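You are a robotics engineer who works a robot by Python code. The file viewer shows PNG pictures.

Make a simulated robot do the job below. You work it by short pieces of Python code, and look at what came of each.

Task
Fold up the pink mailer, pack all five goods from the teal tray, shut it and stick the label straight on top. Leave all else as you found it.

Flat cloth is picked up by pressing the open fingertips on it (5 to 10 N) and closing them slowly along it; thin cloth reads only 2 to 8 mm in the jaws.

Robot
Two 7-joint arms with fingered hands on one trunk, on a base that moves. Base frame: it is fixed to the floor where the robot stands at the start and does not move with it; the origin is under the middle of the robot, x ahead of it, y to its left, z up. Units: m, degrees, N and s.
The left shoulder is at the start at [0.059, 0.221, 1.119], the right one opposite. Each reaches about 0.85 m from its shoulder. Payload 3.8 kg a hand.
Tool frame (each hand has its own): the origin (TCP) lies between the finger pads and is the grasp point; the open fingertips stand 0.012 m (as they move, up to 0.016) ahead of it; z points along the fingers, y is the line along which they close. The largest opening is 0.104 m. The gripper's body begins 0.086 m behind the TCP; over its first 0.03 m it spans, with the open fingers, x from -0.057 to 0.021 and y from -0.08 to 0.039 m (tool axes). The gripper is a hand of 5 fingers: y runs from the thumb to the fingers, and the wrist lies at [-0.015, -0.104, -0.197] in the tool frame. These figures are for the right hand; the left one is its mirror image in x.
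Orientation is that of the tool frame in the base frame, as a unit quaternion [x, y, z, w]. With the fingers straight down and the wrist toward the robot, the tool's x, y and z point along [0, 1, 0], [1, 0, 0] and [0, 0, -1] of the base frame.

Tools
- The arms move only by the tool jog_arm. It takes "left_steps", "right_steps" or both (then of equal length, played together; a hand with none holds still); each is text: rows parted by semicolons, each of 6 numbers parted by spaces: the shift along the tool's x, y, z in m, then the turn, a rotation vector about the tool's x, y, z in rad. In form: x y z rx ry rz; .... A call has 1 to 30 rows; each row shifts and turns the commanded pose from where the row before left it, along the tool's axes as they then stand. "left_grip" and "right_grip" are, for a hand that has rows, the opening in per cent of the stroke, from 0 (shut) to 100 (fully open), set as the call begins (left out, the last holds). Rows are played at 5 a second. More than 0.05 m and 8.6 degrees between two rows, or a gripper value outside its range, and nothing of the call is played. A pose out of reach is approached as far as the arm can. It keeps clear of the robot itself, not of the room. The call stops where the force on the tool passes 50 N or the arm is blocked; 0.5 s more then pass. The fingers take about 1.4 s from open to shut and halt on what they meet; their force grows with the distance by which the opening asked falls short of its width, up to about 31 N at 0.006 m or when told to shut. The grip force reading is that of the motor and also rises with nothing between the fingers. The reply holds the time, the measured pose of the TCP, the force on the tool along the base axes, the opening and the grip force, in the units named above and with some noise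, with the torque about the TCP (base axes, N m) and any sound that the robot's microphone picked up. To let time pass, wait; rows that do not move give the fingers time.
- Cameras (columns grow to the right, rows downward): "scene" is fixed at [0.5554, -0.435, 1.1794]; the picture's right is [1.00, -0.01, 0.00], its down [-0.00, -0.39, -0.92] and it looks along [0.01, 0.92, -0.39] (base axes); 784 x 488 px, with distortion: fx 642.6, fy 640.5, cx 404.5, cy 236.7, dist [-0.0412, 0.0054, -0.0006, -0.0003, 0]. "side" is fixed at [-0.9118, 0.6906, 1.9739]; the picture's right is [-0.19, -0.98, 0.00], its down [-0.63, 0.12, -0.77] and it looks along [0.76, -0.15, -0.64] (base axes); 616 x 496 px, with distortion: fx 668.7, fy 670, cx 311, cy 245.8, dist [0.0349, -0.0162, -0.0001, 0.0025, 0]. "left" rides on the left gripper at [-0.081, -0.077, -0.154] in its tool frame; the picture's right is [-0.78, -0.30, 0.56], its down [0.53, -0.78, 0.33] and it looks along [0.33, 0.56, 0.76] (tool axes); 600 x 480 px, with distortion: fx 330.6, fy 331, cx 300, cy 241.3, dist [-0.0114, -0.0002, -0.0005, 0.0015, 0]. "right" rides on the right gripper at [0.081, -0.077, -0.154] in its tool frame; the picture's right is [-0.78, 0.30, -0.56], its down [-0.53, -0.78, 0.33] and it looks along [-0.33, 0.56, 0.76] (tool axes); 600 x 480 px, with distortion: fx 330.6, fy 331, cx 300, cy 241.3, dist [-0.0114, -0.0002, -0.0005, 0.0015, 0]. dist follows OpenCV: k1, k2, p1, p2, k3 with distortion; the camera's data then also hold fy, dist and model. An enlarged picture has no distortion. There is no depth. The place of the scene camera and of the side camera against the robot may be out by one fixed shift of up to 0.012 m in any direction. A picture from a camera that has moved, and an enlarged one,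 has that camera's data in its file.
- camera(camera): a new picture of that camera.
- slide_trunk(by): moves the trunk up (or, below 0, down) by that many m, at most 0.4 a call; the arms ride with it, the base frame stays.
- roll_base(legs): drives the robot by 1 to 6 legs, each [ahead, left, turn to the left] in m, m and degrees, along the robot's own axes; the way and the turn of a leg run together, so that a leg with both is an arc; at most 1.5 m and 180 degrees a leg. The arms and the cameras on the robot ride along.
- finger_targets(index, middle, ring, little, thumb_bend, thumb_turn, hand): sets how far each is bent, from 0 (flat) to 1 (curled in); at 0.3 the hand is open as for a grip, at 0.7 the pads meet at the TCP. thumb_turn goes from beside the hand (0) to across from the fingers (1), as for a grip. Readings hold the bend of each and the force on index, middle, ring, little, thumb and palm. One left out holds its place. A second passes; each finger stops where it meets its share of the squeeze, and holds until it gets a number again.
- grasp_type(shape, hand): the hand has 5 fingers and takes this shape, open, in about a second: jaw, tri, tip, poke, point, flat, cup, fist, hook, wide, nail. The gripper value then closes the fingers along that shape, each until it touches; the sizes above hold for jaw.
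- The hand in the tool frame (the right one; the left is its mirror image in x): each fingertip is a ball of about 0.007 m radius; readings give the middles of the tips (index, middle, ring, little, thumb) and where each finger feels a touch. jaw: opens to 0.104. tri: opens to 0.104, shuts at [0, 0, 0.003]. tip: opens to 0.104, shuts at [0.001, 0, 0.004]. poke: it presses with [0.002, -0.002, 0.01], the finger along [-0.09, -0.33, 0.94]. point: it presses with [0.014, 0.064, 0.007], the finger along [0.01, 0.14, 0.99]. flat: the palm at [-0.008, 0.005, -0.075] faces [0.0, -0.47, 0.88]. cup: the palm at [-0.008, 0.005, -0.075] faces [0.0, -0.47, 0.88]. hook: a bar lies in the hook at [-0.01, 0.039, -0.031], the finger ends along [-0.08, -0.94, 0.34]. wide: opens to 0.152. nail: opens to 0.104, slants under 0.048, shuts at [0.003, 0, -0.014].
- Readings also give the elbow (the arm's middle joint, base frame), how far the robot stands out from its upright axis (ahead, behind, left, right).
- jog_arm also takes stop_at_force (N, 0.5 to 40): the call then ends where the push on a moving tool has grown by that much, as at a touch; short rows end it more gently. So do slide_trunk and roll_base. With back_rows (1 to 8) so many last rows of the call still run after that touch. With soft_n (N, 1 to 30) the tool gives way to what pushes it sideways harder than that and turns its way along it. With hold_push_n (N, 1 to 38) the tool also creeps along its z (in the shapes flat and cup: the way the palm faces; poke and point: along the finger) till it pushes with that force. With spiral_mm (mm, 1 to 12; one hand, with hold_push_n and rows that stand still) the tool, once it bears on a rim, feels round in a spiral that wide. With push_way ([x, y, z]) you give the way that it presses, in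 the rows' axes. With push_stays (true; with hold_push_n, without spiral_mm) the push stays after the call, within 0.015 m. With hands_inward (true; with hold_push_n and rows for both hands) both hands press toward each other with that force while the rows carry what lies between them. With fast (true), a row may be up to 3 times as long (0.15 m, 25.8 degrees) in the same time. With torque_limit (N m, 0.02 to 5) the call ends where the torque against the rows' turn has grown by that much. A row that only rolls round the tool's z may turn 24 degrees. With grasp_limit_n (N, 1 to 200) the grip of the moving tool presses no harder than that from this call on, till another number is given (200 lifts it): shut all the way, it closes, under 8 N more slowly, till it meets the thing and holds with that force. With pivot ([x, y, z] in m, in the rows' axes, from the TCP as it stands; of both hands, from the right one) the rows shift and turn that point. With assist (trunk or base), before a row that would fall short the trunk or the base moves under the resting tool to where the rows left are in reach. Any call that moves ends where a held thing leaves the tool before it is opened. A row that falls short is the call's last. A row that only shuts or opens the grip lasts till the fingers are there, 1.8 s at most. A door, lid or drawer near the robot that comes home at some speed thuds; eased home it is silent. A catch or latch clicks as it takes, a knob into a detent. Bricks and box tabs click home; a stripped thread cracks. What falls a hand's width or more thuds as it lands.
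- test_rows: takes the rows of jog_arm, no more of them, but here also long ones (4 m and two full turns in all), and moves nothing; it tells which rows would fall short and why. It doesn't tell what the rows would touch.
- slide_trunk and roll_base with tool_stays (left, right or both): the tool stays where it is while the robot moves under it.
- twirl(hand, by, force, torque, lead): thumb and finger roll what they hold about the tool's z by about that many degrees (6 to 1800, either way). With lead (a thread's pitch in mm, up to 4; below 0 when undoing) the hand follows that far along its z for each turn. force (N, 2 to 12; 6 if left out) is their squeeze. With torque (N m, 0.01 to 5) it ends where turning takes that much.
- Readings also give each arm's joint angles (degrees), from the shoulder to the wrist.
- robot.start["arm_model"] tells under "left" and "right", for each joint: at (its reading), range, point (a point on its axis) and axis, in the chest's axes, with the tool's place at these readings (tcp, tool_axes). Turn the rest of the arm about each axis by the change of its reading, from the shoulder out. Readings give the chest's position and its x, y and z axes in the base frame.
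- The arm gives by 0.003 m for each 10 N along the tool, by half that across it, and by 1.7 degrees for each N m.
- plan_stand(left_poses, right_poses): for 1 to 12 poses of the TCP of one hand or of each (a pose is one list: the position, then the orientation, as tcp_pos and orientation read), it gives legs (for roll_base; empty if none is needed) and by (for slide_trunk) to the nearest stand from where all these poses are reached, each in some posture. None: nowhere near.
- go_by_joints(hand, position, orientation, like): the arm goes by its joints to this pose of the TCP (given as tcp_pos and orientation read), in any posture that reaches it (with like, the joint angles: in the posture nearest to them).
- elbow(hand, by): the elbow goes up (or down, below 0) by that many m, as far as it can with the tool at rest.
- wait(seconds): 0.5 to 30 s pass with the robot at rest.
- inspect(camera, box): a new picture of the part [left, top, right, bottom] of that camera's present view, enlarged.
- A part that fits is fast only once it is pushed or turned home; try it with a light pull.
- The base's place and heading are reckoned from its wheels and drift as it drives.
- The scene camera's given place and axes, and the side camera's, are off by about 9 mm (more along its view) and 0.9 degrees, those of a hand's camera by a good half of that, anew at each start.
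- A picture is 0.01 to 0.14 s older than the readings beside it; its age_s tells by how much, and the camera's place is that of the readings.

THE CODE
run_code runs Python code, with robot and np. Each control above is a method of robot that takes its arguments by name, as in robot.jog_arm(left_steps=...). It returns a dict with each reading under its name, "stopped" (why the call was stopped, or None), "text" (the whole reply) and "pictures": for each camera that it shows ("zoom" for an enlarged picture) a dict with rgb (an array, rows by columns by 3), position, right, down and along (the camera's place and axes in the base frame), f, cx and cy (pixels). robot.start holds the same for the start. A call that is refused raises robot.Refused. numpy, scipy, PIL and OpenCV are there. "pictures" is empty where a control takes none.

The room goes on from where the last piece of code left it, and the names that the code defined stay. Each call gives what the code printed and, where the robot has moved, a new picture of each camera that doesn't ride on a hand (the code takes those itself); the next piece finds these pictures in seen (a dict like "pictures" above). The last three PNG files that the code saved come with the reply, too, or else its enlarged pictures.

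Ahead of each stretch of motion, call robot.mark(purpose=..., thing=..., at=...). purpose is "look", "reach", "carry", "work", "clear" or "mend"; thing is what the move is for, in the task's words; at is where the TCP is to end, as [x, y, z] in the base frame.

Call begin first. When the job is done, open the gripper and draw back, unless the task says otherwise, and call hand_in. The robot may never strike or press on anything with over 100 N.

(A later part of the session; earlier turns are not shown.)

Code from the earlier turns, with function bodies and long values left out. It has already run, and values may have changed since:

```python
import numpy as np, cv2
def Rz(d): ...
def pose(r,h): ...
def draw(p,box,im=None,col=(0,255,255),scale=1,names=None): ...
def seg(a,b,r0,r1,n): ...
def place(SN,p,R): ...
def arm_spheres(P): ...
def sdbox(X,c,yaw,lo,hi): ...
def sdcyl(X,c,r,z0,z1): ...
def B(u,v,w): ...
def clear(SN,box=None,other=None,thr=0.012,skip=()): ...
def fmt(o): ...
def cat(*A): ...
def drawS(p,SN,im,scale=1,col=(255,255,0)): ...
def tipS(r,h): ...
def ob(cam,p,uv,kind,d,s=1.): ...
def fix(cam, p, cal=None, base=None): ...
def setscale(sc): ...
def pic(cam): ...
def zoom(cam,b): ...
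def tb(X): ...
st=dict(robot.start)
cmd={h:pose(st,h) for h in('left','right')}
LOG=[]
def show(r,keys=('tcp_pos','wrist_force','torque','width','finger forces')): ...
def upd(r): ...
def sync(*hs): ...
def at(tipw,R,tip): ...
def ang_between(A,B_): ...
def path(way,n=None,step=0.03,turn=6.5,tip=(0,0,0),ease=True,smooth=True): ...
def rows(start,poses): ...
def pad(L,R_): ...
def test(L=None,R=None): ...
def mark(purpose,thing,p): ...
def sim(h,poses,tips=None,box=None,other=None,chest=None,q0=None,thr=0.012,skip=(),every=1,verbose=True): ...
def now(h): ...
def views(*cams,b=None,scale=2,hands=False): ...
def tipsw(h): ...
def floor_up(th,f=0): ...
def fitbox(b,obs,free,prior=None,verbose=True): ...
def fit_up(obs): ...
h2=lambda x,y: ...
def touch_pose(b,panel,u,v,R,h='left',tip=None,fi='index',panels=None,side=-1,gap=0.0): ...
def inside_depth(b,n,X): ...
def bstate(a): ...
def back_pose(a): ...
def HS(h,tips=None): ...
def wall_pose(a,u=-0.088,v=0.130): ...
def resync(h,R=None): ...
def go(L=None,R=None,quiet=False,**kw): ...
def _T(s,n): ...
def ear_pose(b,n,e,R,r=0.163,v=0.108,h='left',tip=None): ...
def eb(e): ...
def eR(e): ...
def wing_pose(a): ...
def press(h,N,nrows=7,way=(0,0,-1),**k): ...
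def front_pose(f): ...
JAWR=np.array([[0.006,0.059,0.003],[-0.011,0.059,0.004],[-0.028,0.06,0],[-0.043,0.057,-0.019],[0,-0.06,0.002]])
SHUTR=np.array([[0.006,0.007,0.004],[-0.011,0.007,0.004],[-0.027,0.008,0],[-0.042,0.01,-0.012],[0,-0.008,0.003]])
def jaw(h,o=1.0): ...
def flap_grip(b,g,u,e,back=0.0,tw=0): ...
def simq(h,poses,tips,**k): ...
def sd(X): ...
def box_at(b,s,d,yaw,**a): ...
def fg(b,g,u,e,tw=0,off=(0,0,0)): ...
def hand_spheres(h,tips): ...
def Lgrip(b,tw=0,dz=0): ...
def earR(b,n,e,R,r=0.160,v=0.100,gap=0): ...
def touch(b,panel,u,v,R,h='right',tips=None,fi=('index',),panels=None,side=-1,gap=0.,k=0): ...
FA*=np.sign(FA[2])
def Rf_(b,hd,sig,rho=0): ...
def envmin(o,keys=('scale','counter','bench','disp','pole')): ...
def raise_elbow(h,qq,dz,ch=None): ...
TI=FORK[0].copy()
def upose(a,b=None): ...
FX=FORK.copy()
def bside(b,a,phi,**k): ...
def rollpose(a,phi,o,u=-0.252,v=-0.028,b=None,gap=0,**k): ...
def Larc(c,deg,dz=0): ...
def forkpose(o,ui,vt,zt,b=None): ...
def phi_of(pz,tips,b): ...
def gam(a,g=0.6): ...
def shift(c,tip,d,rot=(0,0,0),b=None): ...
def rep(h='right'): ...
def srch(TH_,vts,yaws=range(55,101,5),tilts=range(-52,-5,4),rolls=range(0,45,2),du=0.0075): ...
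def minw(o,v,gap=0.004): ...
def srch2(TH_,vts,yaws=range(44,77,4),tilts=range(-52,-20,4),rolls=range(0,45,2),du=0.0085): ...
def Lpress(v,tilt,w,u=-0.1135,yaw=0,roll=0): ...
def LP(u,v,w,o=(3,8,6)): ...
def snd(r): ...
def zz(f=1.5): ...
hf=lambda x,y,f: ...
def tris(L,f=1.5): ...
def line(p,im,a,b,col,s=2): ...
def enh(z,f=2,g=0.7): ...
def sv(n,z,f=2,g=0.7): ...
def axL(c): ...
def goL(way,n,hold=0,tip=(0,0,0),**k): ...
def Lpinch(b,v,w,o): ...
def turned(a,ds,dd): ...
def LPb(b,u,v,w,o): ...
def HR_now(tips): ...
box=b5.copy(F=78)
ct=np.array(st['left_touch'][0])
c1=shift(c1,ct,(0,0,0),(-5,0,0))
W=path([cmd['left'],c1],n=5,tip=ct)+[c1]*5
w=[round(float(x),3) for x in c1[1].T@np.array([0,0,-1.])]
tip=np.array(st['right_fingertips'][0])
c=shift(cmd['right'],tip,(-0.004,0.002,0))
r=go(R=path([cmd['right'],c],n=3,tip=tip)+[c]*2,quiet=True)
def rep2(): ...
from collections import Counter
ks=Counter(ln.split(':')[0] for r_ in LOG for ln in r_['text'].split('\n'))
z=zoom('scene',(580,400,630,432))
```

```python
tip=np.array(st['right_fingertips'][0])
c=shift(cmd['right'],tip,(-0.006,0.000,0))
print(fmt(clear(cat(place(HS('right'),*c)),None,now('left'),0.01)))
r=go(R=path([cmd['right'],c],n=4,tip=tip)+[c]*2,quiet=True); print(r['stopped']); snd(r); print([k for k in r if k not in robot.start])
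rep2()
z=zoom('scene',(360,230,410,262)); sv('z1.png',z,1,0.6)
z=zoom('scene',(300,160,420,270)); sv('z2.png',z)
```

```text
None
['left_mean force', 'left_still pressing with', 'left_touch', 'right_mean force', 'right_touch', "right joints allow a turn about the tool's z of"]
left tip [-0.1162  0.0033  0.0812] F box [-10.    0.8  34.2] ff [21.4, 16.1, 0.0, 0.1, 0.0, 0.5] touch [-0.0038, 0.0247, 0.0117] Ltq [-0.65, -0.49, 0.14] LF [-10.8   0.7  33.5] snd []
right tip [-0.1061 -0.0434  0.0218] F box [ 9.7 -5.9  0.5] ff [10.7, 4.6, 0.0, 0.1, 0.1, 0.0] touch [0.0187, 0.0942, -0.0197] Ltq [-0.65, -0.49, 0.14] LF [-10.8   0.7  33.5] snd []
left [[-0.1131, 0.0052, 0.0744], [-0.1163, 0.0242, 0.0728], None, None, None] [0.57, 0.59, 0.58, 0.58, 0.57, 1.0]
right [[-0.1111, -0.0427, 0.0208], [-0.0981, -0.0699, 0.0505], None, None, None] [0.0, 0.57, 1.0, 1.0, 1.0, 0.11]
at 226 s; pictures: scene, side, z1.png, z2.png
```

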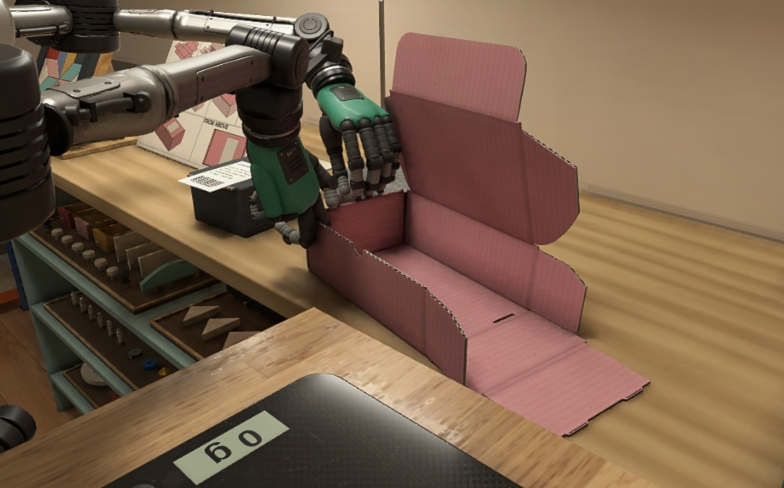

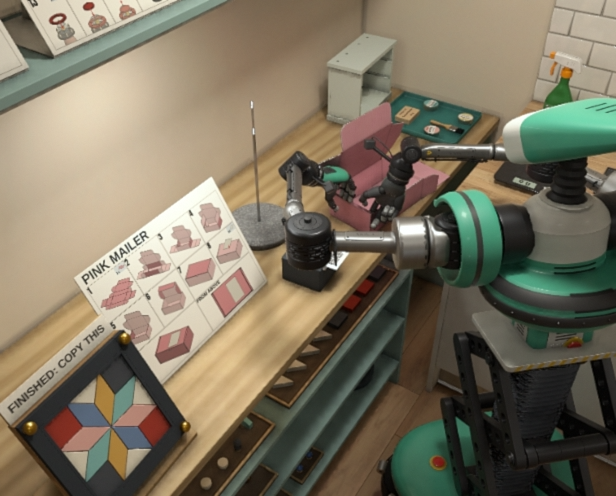

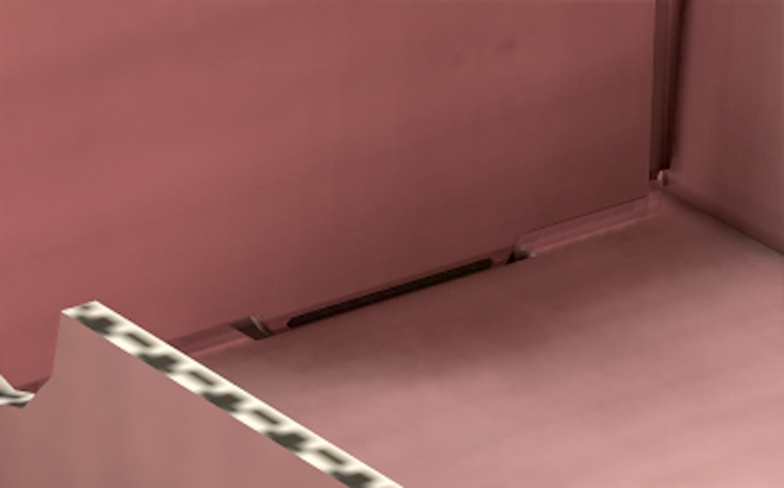

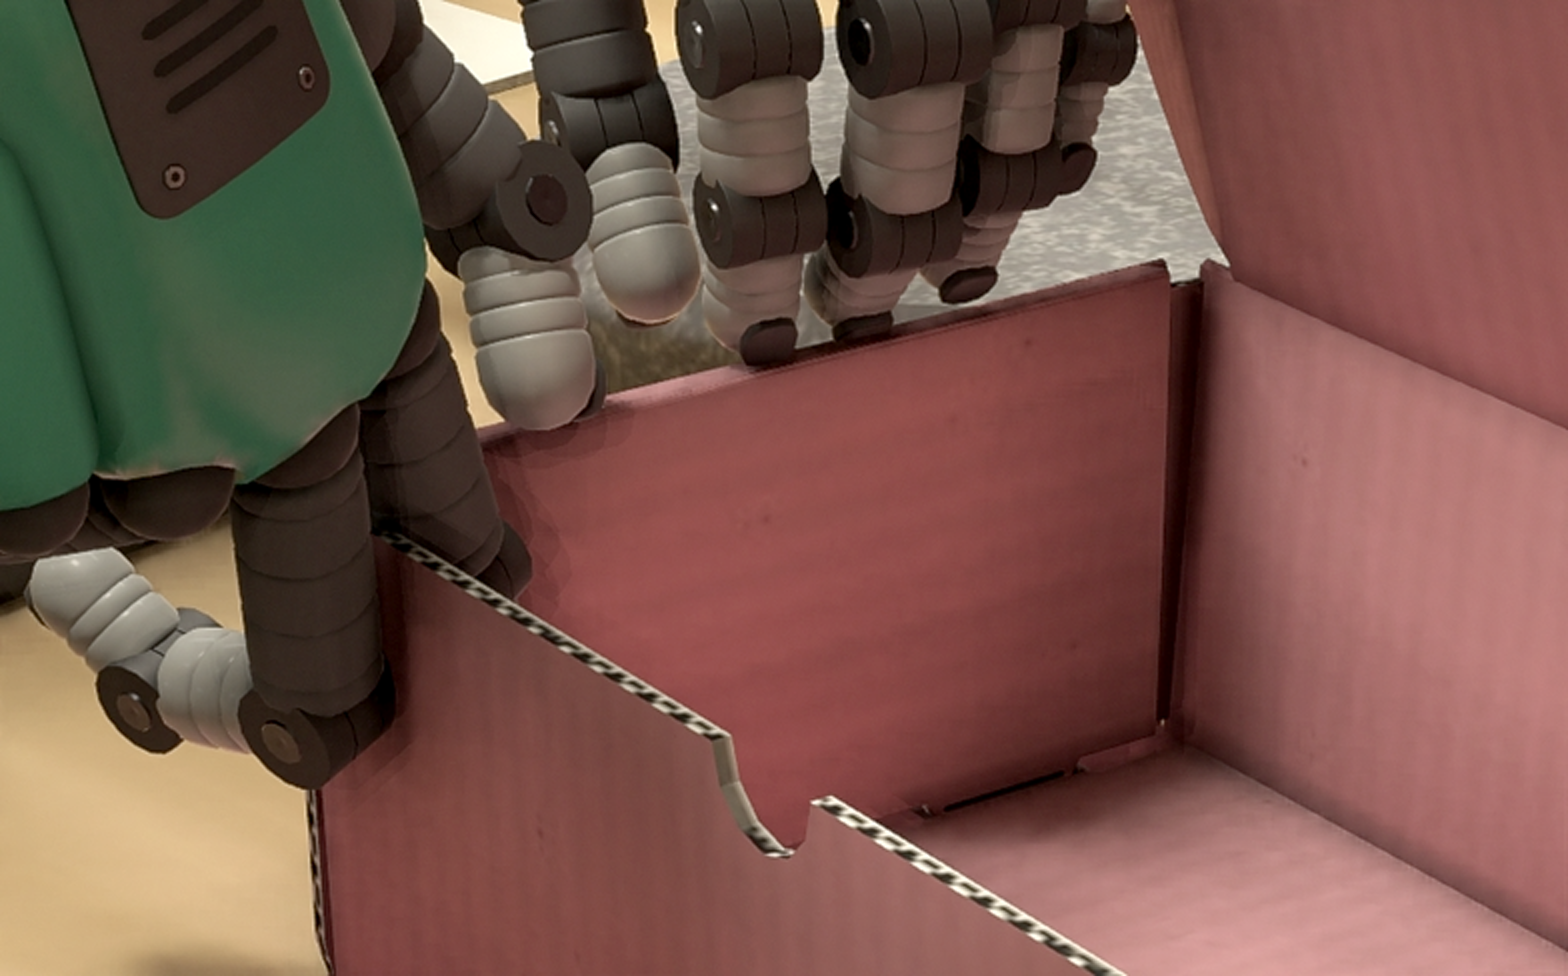

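```python
for r_ in LOG[-34:]:
    pl,Rl=pose(r_,'left'); pr,Rr=pose(r_,'right')
    tl=box.inv(pl+Rl@np.array(r_['left_fingertips'][0]))[0]; tr=box.inv(pr+Rr@np.array(r_['right_fingertips'][0]))[0]
    tt=r_.get('left_touch',[None])[0]; tt=None if tt is None else (box.inv(pl+Rl@np.array(tt))[0]*1000).round(1)
    print(r_['t'],'L',(tl*1000).round(1),tt,(np.array(r_['left_wrist_force'])@Rz(box.yaw)).round(0),r_['left_finger forces'],'| R',(tr*1000).round(0),(np.array(r_['right_wrist_force'])@Rz(box.yaw)).round(0),r_['right_finger forces'][:5])
```

```text
163.8 L [-29.8  63.6 233.1] [-27.   60.4 233.6] [-2. -1. 10.] [13.2, 7.9, 3.7, 7.7, 32.3, 0.1] | R [-47. -54.  19.] [3. 1. 2.] [2.4, 2.9, 0.0, 0.0, 0.0]
164.3 L [-29.5  63.7 233.3] [-26.6  61.  233.8] [-4. -1. 12.] [13.0, 9.1, 3.6, 7.9, 33.4, 0.1] | R [-45. -63.  16.] [1. 0. 2.] [3.8, 3.9, 0.0, 0.0, 0.1]
165.9 L [-29.3  63.5 233.2] [-26.   60.5 233.5] [-4. -2. 11.] [13.0, 9.2, 4.0, 8.4, 34.3, 0.1] | R [-52. -56.  19.] [ 4. -0.  1.] [4.0, 1.3, 0.0, 0.0, 0.1]
167.2 L [-29.8  62.9 232.2] [-29.3  58.3 232.2] [-3. -1.  9.] [14.9, 8.4, 3.5, 7.6, 33.7, 0.1] | R [-53. -49.  25.] [ 4. -6.  6.] [3.6, 7.1, 0.1, 0.1, 0.0]
171.9 L [-69.3 -38.7 109.5] [-64.7 -40.5 101.4] [-0. -1. 12.] [10.0, 0.0, 0.1, 0.0, 0.0, 0.1] | R [-49. -60.  18.] [ 2. -1.  0.] [2.1, 0.0, 0.0, 0.0, 2.9]
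174.3 L [-70.4 -35.8 106.6] [-65.7 -37.   98.2] [-2.  4. 10.] [10.1, 0.0, 0.1, 0.0, 0.0, 0.0] | R [-55. -61.  21.] [ 1. -2. -0.] [3.0, 0.0, 0.0, 0.1, 0.0]
175.3 L [-70.4 -35.8 106.6] [-65.8 -37.1  98.8] [-1.  4.  8.] [10.0, 0.1, 0.0, 0.0, 0.1, 0.0] | R [-55. -61.  21.] [ 1. -3.  0.] [2.8, 0.0, 0.0, 0.1, 0.0]
177.3 L [-70.  -38.6 107.3] [-66.7 -40.9  99.8] [-2. -1.  8.] [8.9, 0.0, 0.1, 0.1, 0.0, 0.0] | R [-58. -71.  20.] [ 2.  0. -2.] [3.1, 0.0, 0.0, 0.0, 0.0]
179.2 L [-68.3 -37.4 103.7] [-64.2 -38.2  96.2] [-4. -1.  7.] [8.3, 0.0, 0.0, 0.0, 0.0, 0.1] | R [-57. -75.  18.] [ 5.  1. -2.] [4.4, 0.0, 0.1, 0.0, 0.1]
180.4 L [-66.5 -36.3 104. ] [-62.  -36.2  96.7] [-1.  3.  9.] [7.0, 0.0, 0.1, 0.0, 5.2, 0.1] | R [-57. -77.  18.] [ 4.  1. -1.] [3.4, 0.1, 0.0, 0.0, 0.0]
182.4 L [-63.8 -34.9 108.8] [-60.6 -35.8 101.6] [-1.  2. 21.] [6.2, 0.0, 0.0, 0.0, 14.5, 0.0] | R [-58. -77.  19.] [ 3.  2. -1.] [3.4, 0.1, 0.0, 0.0, 0.0]
184.1 L [-63.7 -35.  109.1] [-60.4 -36.2 101.2] [-1.  2. 20.] [6.3, 0.0, 0.0, 0.0, 14.0, 0.0] | R [-60. -81.  18.] [ 3.  3. -1.] [5.0, 0.0, 0.0, 0.1, 0.0]
185.8 L [-63.7 -35.1 108.9] [-60.6 -37.4 101.7] [-1.  2. 20.] [6.5, 0.0, 0.1, 0.0, 14.1, 0.0] | R [-60. -80.  19.] [5. 3. 1.] [6.7, 0.1, 0.0, 0.0, 0.1]
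187.7 L [-61.6 -30.2 107. ] [-58.  -32.3 100.7] [-6. -0. 19.] [8.2, 0.1, 0.1, 0.0, 11.1, 0.0] | R [-59. -82.  18.] [ 5.  6. -1.] [8.8, 0.1, 0.0, 0.0, 0.1]
189.0 L [-61.4 -30.4 106.7] [-56.2 -32.4  99.8] [-6.  0. 19.] [7.0, 0.1, 0.0, 0.1, 11.6, 0.1] | R [-59. -82.  18.] [ 5.  5. -1.] [7.8, 0.1, 0.1, 0.0, 0.1]
190.0 L [-60.9 -31.  105.1] [-56.3 -33.2  97.8] [-4.  1. 15.] [4.8, 0.0, 0.0, 0.0, 10.5, 0.0] | R [-61. -86.  18.] [ 6.  2. -1.] [5.4, 1.3, 0.0, 0.1, 0.0]
191.7 L [-61.7 -29.3 101.8] [-57.9 -29.7  94.6] [-3. -0.  4.] [4.4, 0.0, 0.0, 0.0, 0.1, 0.0] | R [-61. -87.  18.] [ 3. -1. -1.] [5.1, 2.8, 0.1, 0.1, 0.4]
194.5 L [-56.7 -28.1 104.3] [-52.6 -30.2  95.5] [ 1.  3. 16.] [0.8, 0.1, 0.0, 0.0, 14.9, 0.0] | R [-61. -87.  18.] [0. 1. 0.] [8.1, 5.4, 0.1, 0.1, 3.9]
195.5 L [-62.6 -30.1 105.7] [-58.3 -30.5  97.3] [-1.  2.  8.] [1.7, 0.1, 0.0, 0.0, 6.2, 0.0] | R [-61. -86.  18.] [ 1. -1. -0.] [7.8, 5.7, 0.1, 0.0, 3.4]
196.9 L [-61.7 -29.1 105.6] [-57.4 -30.1  97.5] [-1.  1.  4.] [4.3, 0.0, 0.0, 0.1, 0.0, 0.0] | R [-61. -87.  17.] [ 2. -1. -0.] [7.9, 5.3, 0.1, 0.0, 3.4]
197.9 L [-59.5 -29.9 103.8] [-56.4 -30.2  94.8] [ 0. -1.  7.] [7.2, 0.1, 0.1, 0.0, 0.1, 0.1] | R [-61. -87.  17.] [ 1. -1. -1.] [8.2, 5.7, 0.1, 0.0, 3.2]
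200.0 L [-59.5 -30.1 102.4] [-54.  -28.4  95.5] [ 1.  3. 21.] [0.6, 0.1, 0.0, 0.0, 18.7, 0.1] | R [-60. -87.  18.] [ 2. -0. -2.] [10.4, 4.4, 0.0, 0.0, 3.1]
200.9 L [-59.6 -30.3 102.3] [-56.6 -28.4  95.6] [ 0.  4. 19.] [1.0, 0.0, 0.1, 0.0, 17.6, 0.0] | R [-61. -76.  19.] [ 3. -5.  1.] [3.4, 4.4, 0.0, 0.0, 2.3]
202.5 L [-67.9 -29.6 139.6] [-63.3 -28.8 132.9] [ 0. -1. -0.] [0.3, 0.0, 0.1, 0.0, 0.0, 0.0] | R [-64. -84.  20.] [0. 0. 0.] [10.8, 6.0, 0.0, 0.1, 3.2]
204.7 L [-100.3  -46.   240.9] None [-0.  0.  1.] [0.1, 0.1, 0.1, 0.1, 0.0, 0.0] | R [-61. -74.  19.] [ 0. -1.  2.] [4.8, 4.0, 0.0, 0.1, 1.1]
209.2 L [-172.2  -82.6  221.2] None [-1.  0. -0.] [0.0, 0.1, 0.0, 0.1, 0.0, 0.1] | R [-98. -48.  19.] [ 0.  0. -0.] [4.6, 3.8, 0.1, 0.0, 1.0]
212.6 L [-118.9   -9.6  101.8] None [ 1. -1.  0.] [0.0, 0.1, 0.0, 0.7, 0.0, 0.1] | R [-109.  -48.   22.] [1. 0. 0.] [9.3, 2.9, 0.1, 0.1, 0.1]
213.7 L [-116.4    1.    94.9] None [ 0. -1. -0.] [0.0, 0.0, 0.0, 0.7, 0.1, 0.0] | R [-103.  -48.   20.] [-1.  1.  0.] [6.8, 4.9, 0.1, 0.0, 0.0]
215.7 L [-117.8    2.7   82.9] [-115.6   -0.6   75. ] [-3. -2. 12.] [12.6, 0.0, 0.1, 0.7, 0.1, 0.0] | R [-107.  -49.   21.] [ 2.  2. -2.] [10.7, 5.1, 0.0, 0.1, 0.0]
217.8 L [-117.7    4.7   83.3] [-114.7    0.8   75.6] [-3.  2. 10.] [10.9, 0.1, 0.0, 0.5, 0.0, 0.1] | R [-100.  -41.   19.] [ 1. -4.  2.] [2.7, 6.2, 0.1, 0.0, 0.0]
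219.8 L [-117.7    5.4   82.5] [-114.8    0.8   74.4] [-4.  3. 22.] [22.7, 0.0, 0.1, 0.9, 0.0, 0.0] | R [-104.  -45.   19.] [ 1. -4. -1.] [3.2, 4.9, 0.1, 0.1, 0.0]
222.4 L [-116.3    4.2   81.5] [-112.1    5.3   74.4] [-8.  2. 33.] [27.6, 8.3, 0.0, 0.3, 0.0, 0.6] | R [-106.  -51.   18.] [ 4. -3.  1.] [13.3, 8.2, 0.0, 0.0, 0.0]
223.9 L [-116.5    4.3   81.2] [-112.6    4.1   74.2] [-9.  1. 33.] [18.0, 16.5, 0.0, 0.3, 0.0, 0.6] | R [-106.  -45.   20.] [ 6. -7.  0.] [6.7, 6.7, 0.0, 0.1, 0.0]
225.6 L [-116.2    3.3   81.2] [-113.1    5.2   74.4] [-11.   1.  34.] [21.4, 16.1, 0.0, 0.1, 0.0, 0.5] | R [-106.  -43.   22.] [ 9. -7. -0.] [10.7, 4.6, 0.0, 0.1, 0.1]
at 226 s; pictures: none, as the robot has not moved
```

```python
tip=np.array(st['right_fingertips'][0])
c=shift(cmd['right'],tip,(0.007,-0.0005,0))
r=go(R=path([cmd['right'],c],n=3,tip=tip),quiet=True); print(r['stopped']); snd(r)
rep2()
sync('left'); ct=np.array(st['left_touch'][0])
c1=shift(cmd['left'],ct,(-0.0008,0,0),(5,0,0))
W=path([cmd['left'],c1],n=4,tip=ct)+[c1]*6
w=[round(float(x),3) for x in c1[1].T@np.array([0,0,-1.])]
r=go(L=W,hold_push_n=38,push_way=w,push_stays=True,quiet=True); print(r['stopped']); snd(r); print([k for k in r if k not in robot.start])
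rep2()
rc=robot.camera(camera='scene'); print(rc['text'][:600])
def tabz():
    z=zoom('scene',(362,232,408,260)); sv('z1.png',z,2,0.6); return z
z=tabz()
z=zoom('scene',(300,160,420,270)); sv('z2.png',z)
```

```text
None
left tip [-0.1172  0.0041  0.0811] F box [-10.    0.8  34.2] ff [12.9, 23.0, 0.0, 0.1, 0.0, 0.6] touch [-0.005, 0.0242, 0.0111] Ltq [-0.59, -0.64, 0.14] LF [-8.4 -0.3 34.6] snd []
right tip [-0.1054 -0.045   0.0209] F box [ 9.7 -5.9  0.5] ff [7.5, 7.9, 0.1, 0.0, 0.1, 0.0] touch [0.0143, 0.0923, -0.019] Ltq [-0.59, -0.64, 0.14] LF [-8.4 -0.3 34.6] snd []
left [[-0.1148, 0.0049, 0.0748], [-0.1165, 0.0247, 0.073], None, None, None] [0.57, 0.59, 0.58, 0.58, 0.57, 1.0]
right [[-0.1104, -0.046, 0.0212], [-0.0968, -0.0701, 0.049], None, None, None] [0.01, 0.59, 1.0, 1.0, 1.0, 0.11]
None
  SOUND: heard: click, click
['left_mean force', 'left_still pressing with', 'left_touch', 'right_mean force', 'right_touch', "left joints allow a turn about the tool's z of", 'heard']
left tip [-0.1166  0.004   0.0809] F box [-4.4  1.3 38.3] ff [39.3, 0.0, 0.1, 0.2, 0.0, 0.6] touch [-0.0089, 0.0184, 0.0106] Ltq [-0.93, -0.17, 0.04] LF [ 1.1  1.  40.3] snd [('heard', 'click, click')]
right tip [-0.1058 -0.0435  0.0192] F box [ 2.4 -2.3  0.4] ff [9.5, 8.0, 0.1, 0.0, 0.0, 0.0] touch [0.0145, 0.0922, -0.0183] Ltq [-0.93, -0.17, 0.04] LF [ 1.1  1.  40.3] snd [('heard', 'click, click')]
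left [[-0.1161, -0.0001, 0.0738], None, None, None, None] [0.61, 0.57, 0.58, 0.58, 0.57, 1.0]
right [[-0.11, -0.0445, 0.0197], [-0.0968, -0.0674, 0.0486], None, None, None] [0.01, 0.59, 1.0, 1.0, 1.0, 0.11]
taken
at 229 s; pictures: scene, side, z1.png, z2.png
```

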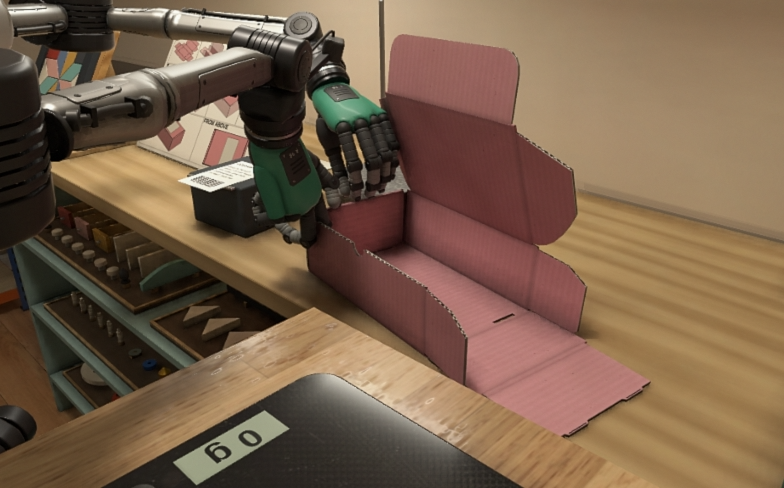

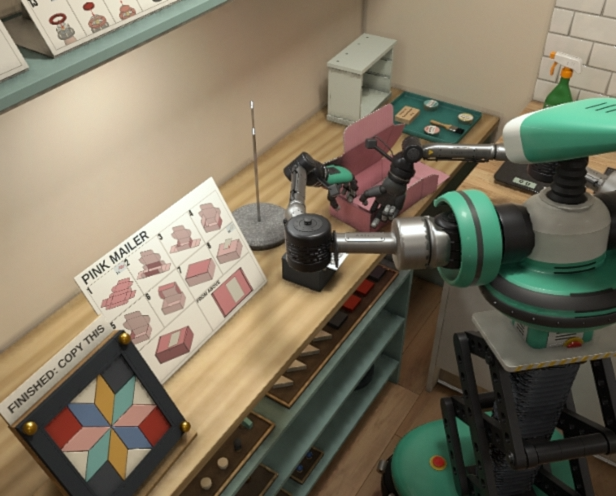

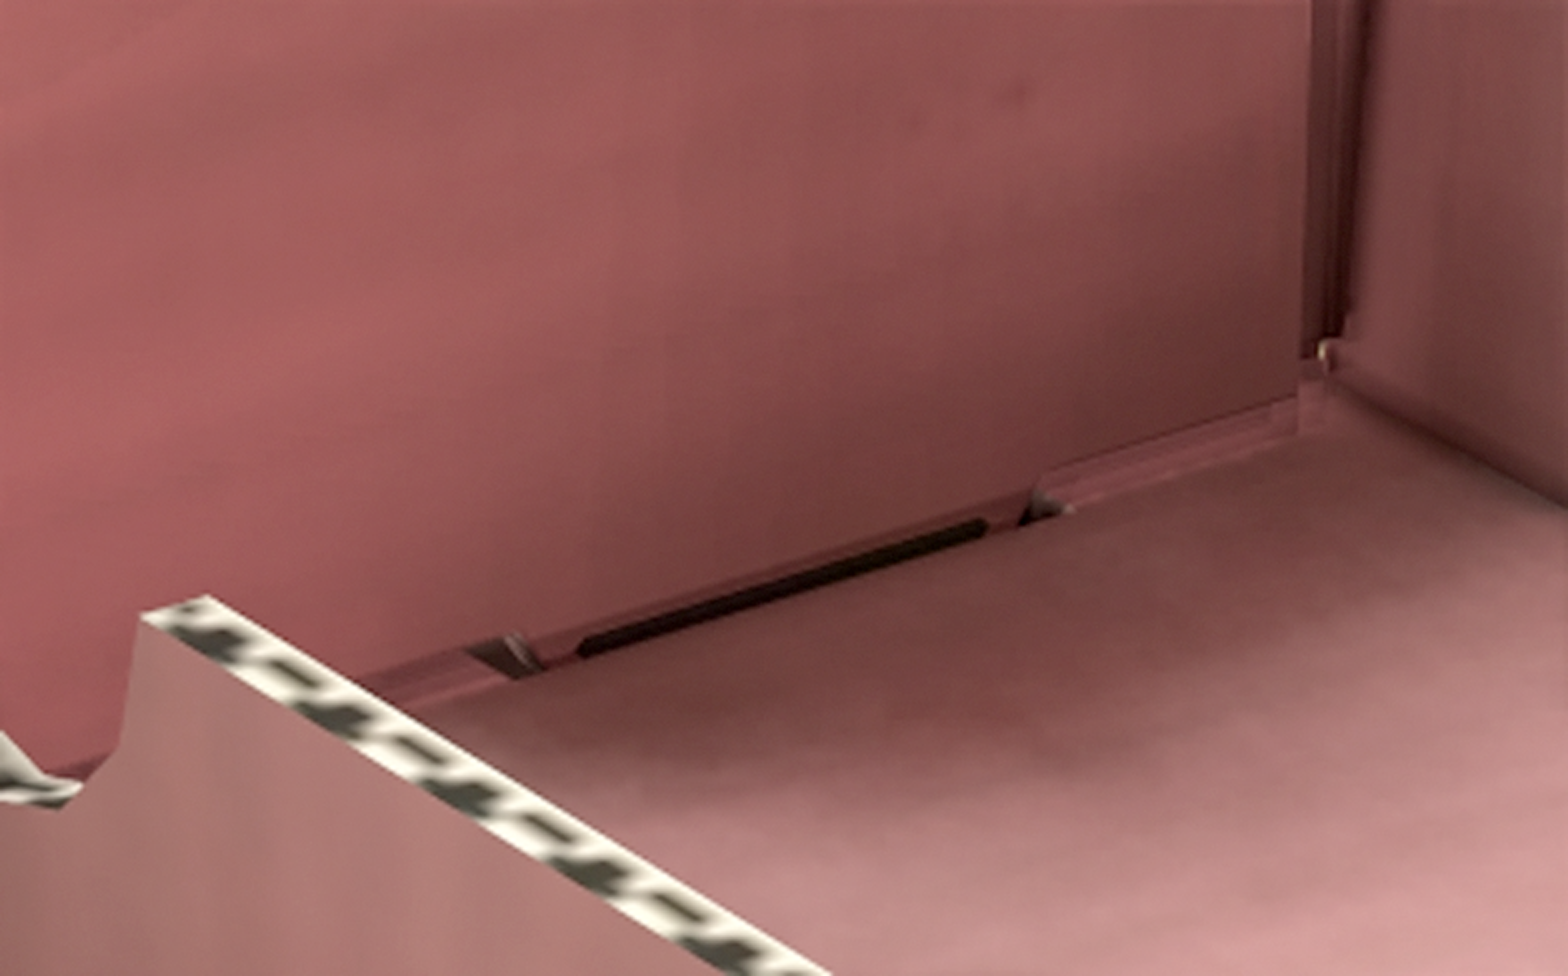

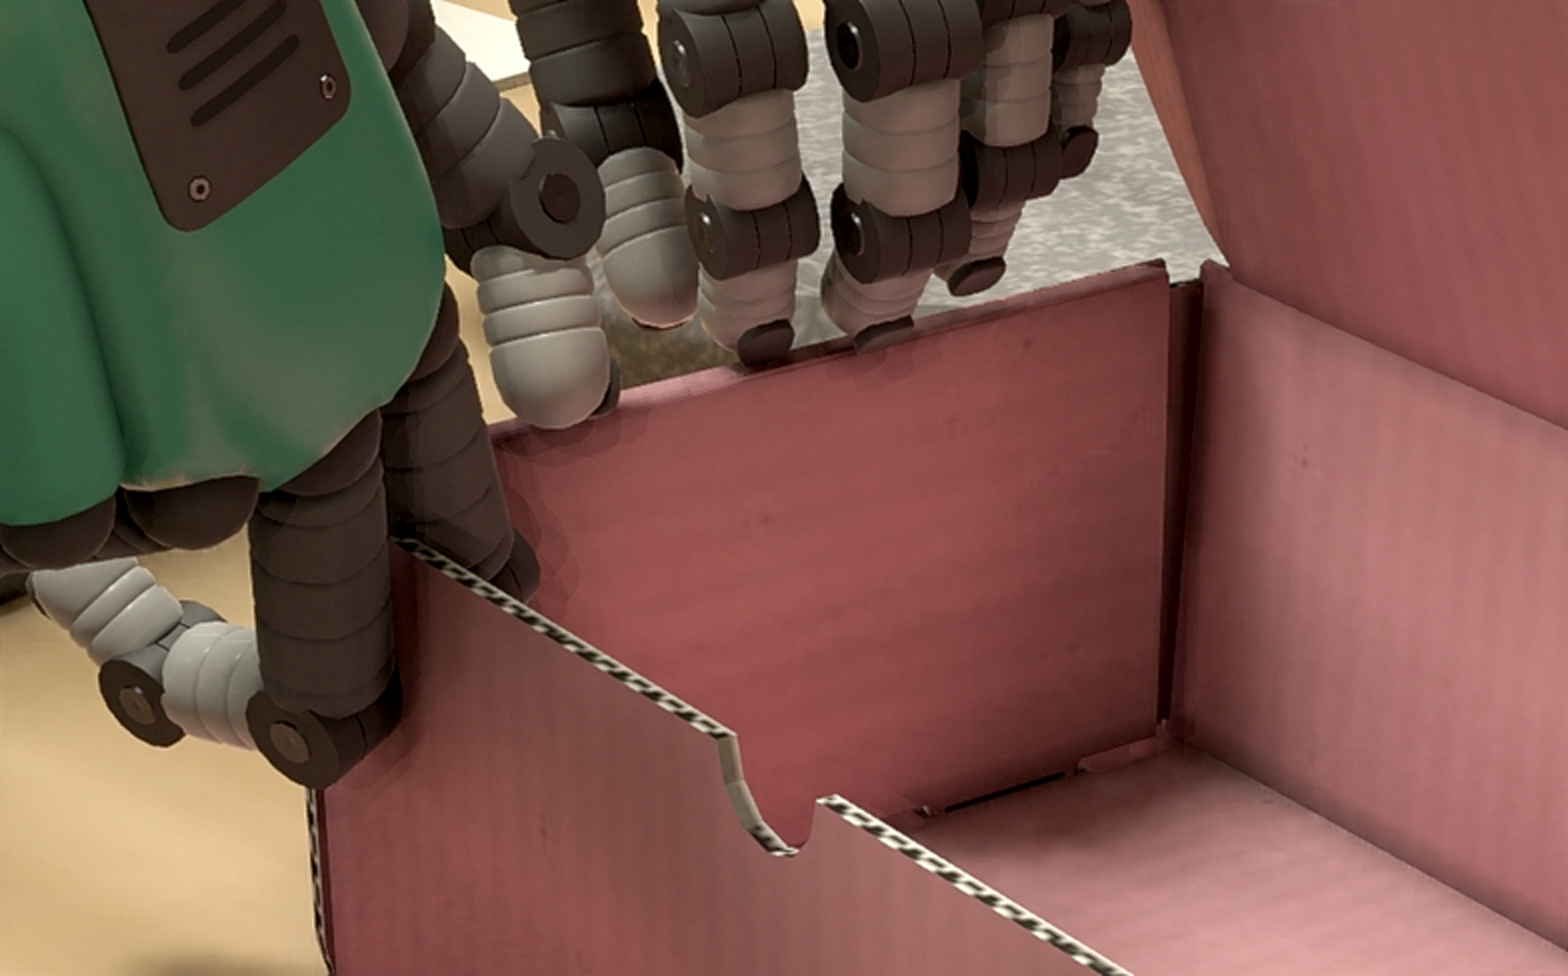

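```python
mark('clear','pink mailer: left wall locked',pose(st,'left')[0]+[0,0,0.002])
r=press('left',2,nrows=6,quiet=True); print(r['stopped']); snd(r); rep2()
z=tabz()
z=zoom('scene',(300,160,420,270)); sv('z2.png',z)
```

```text
None
left tip [-0.1206  0.0022  0.0821] F box [ 0.2  1.1 10.7] ff [1.5, 3.3, 0.0, 0.0, 0.1, 1.0] touch [-0.0098, 0.0216, 0.0112] Ltq [-0.07, -0.12, 0.06] LF [-1.1  0.2  3.5] snd []
right tip [-0.1071 -0.0421  0.0213] F box [ 2.  -2.9  2.7] ff [14.8, 10.2, 0.0, 0.1, 0.1, 0.0] touch [0.0055, 0.05, -0.0561] Ltq [-0.07, -0.12, 0.06] LF [-1.1  0.2  3.5] snd []
left [[-0.119, -0.0013, 0.0748], [-0.1173, 0.0156, 0.0742], None, None, None] [0.59, 0.58, 0.58, 0.58, 0.57, 1.0]
right [[-0.0962, -0.0626, 0.0718], [-0.0973, -0.0651, 0.0485], None, None, None] [0.01, 0.61, 1.0, 1.0, 1.0, 0.11]
at 231 s; pictures: scene, side, z1.png, z2.png
```

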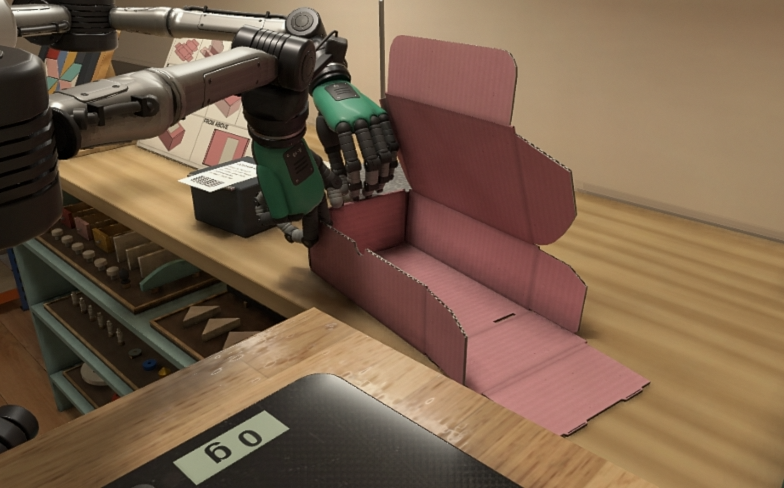

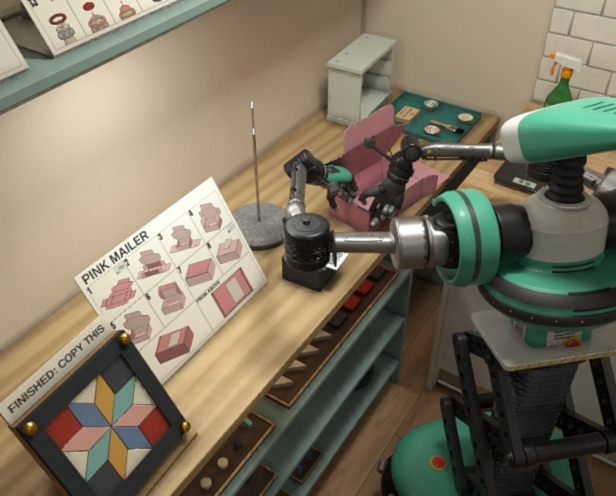

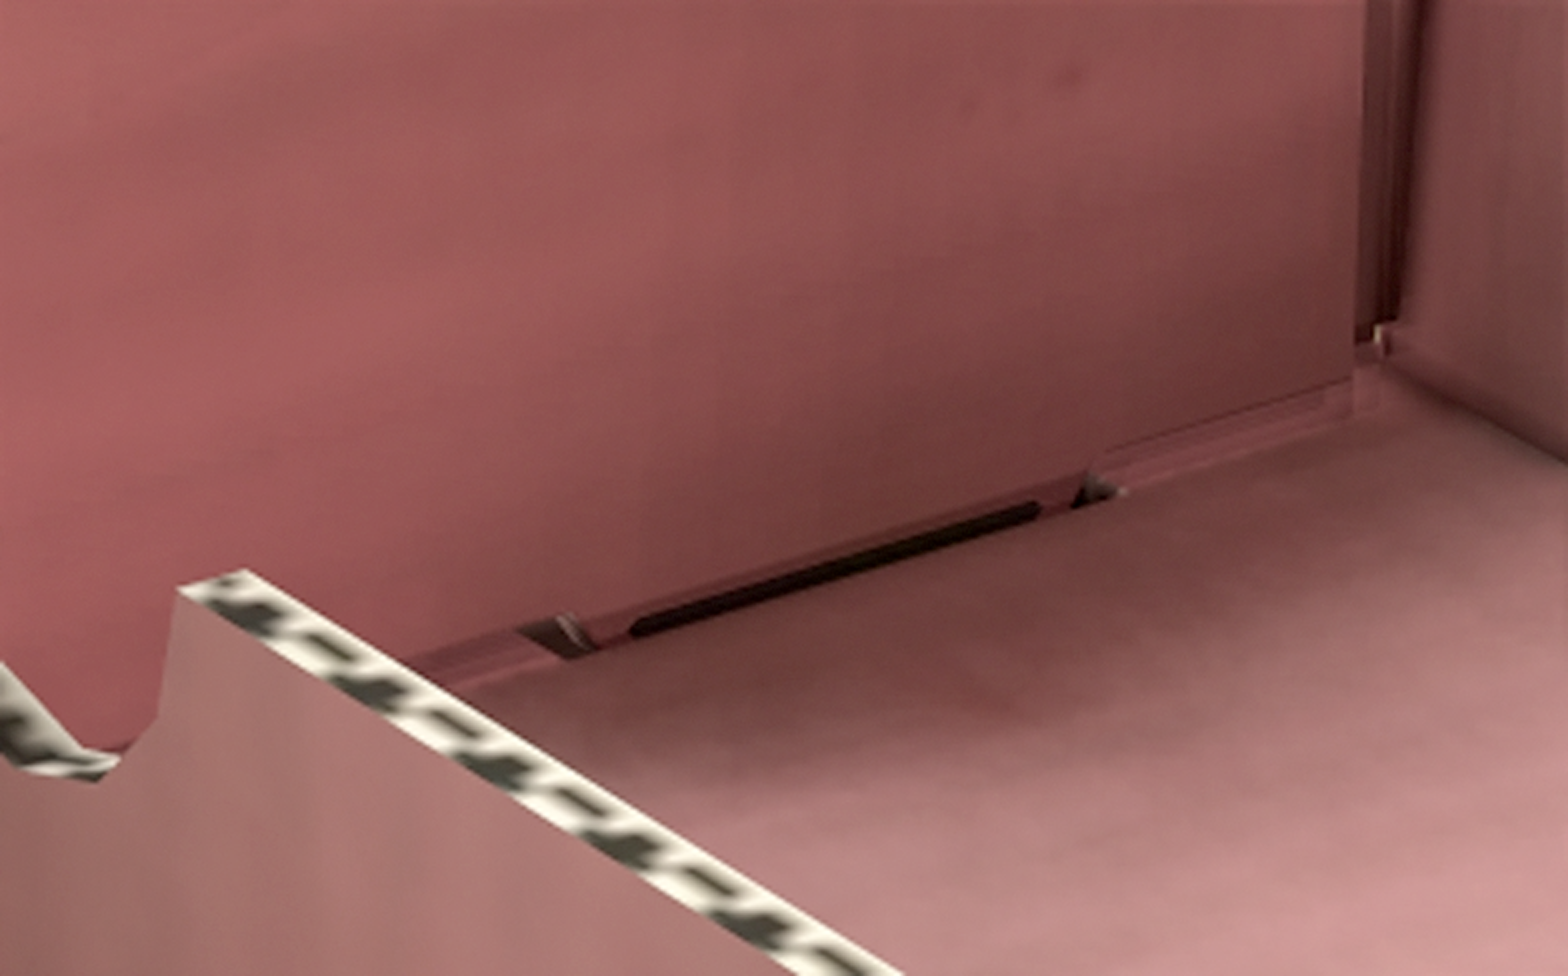

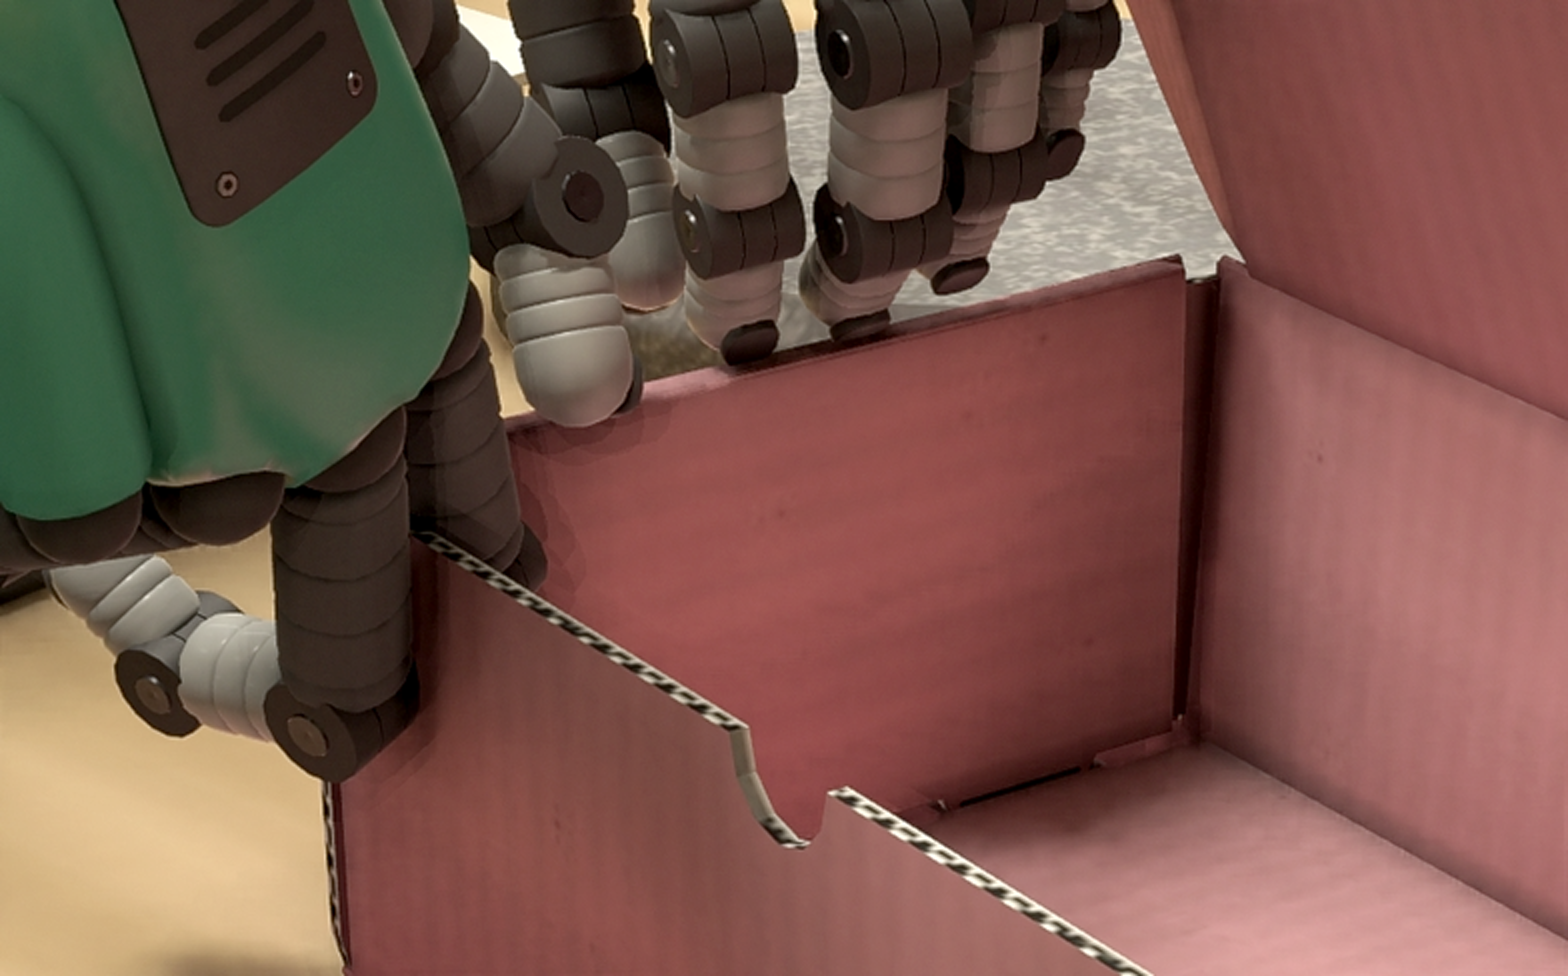

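```python
print(JAWR,SHUTR,FX,TI,FA)
box.a.update(F=90,sL=78,iL=102,oL=90,B=87.6,lid=15)
V=views('scene','side','left',b=box)
```

```text
[[ 0.006  0.059  0.003]
 [-0.011  0.059  0.004]
 [-0.028  0.06   0.   ]
 [-0.043  0.057 -0.019]
 [ 0.    -0.06   0.002]] [[ 0.006  0.007  0.004]
 [-0.011  0.007  0.004]
 [-0.027  0.008  0.   ]
 [-0.042  0.01  -0.012]
 [ 0.    -0.008  0.003]] [[ 0.013   0.1035 -0.0355]
 [-0.0084 -0.007  -0.0571]
 [-0.0242 -0.0103 -0.0633]
 [-0.0357 -0.0098 -0.0673]
 [-0.0001 -0.0206  0.0035]] [ 0.0116  0.0963 -0.0251] [-0.      0.6018  0.7986]
at 231 s; pictures: v_scene.png, v_side.png, v_left.png
```

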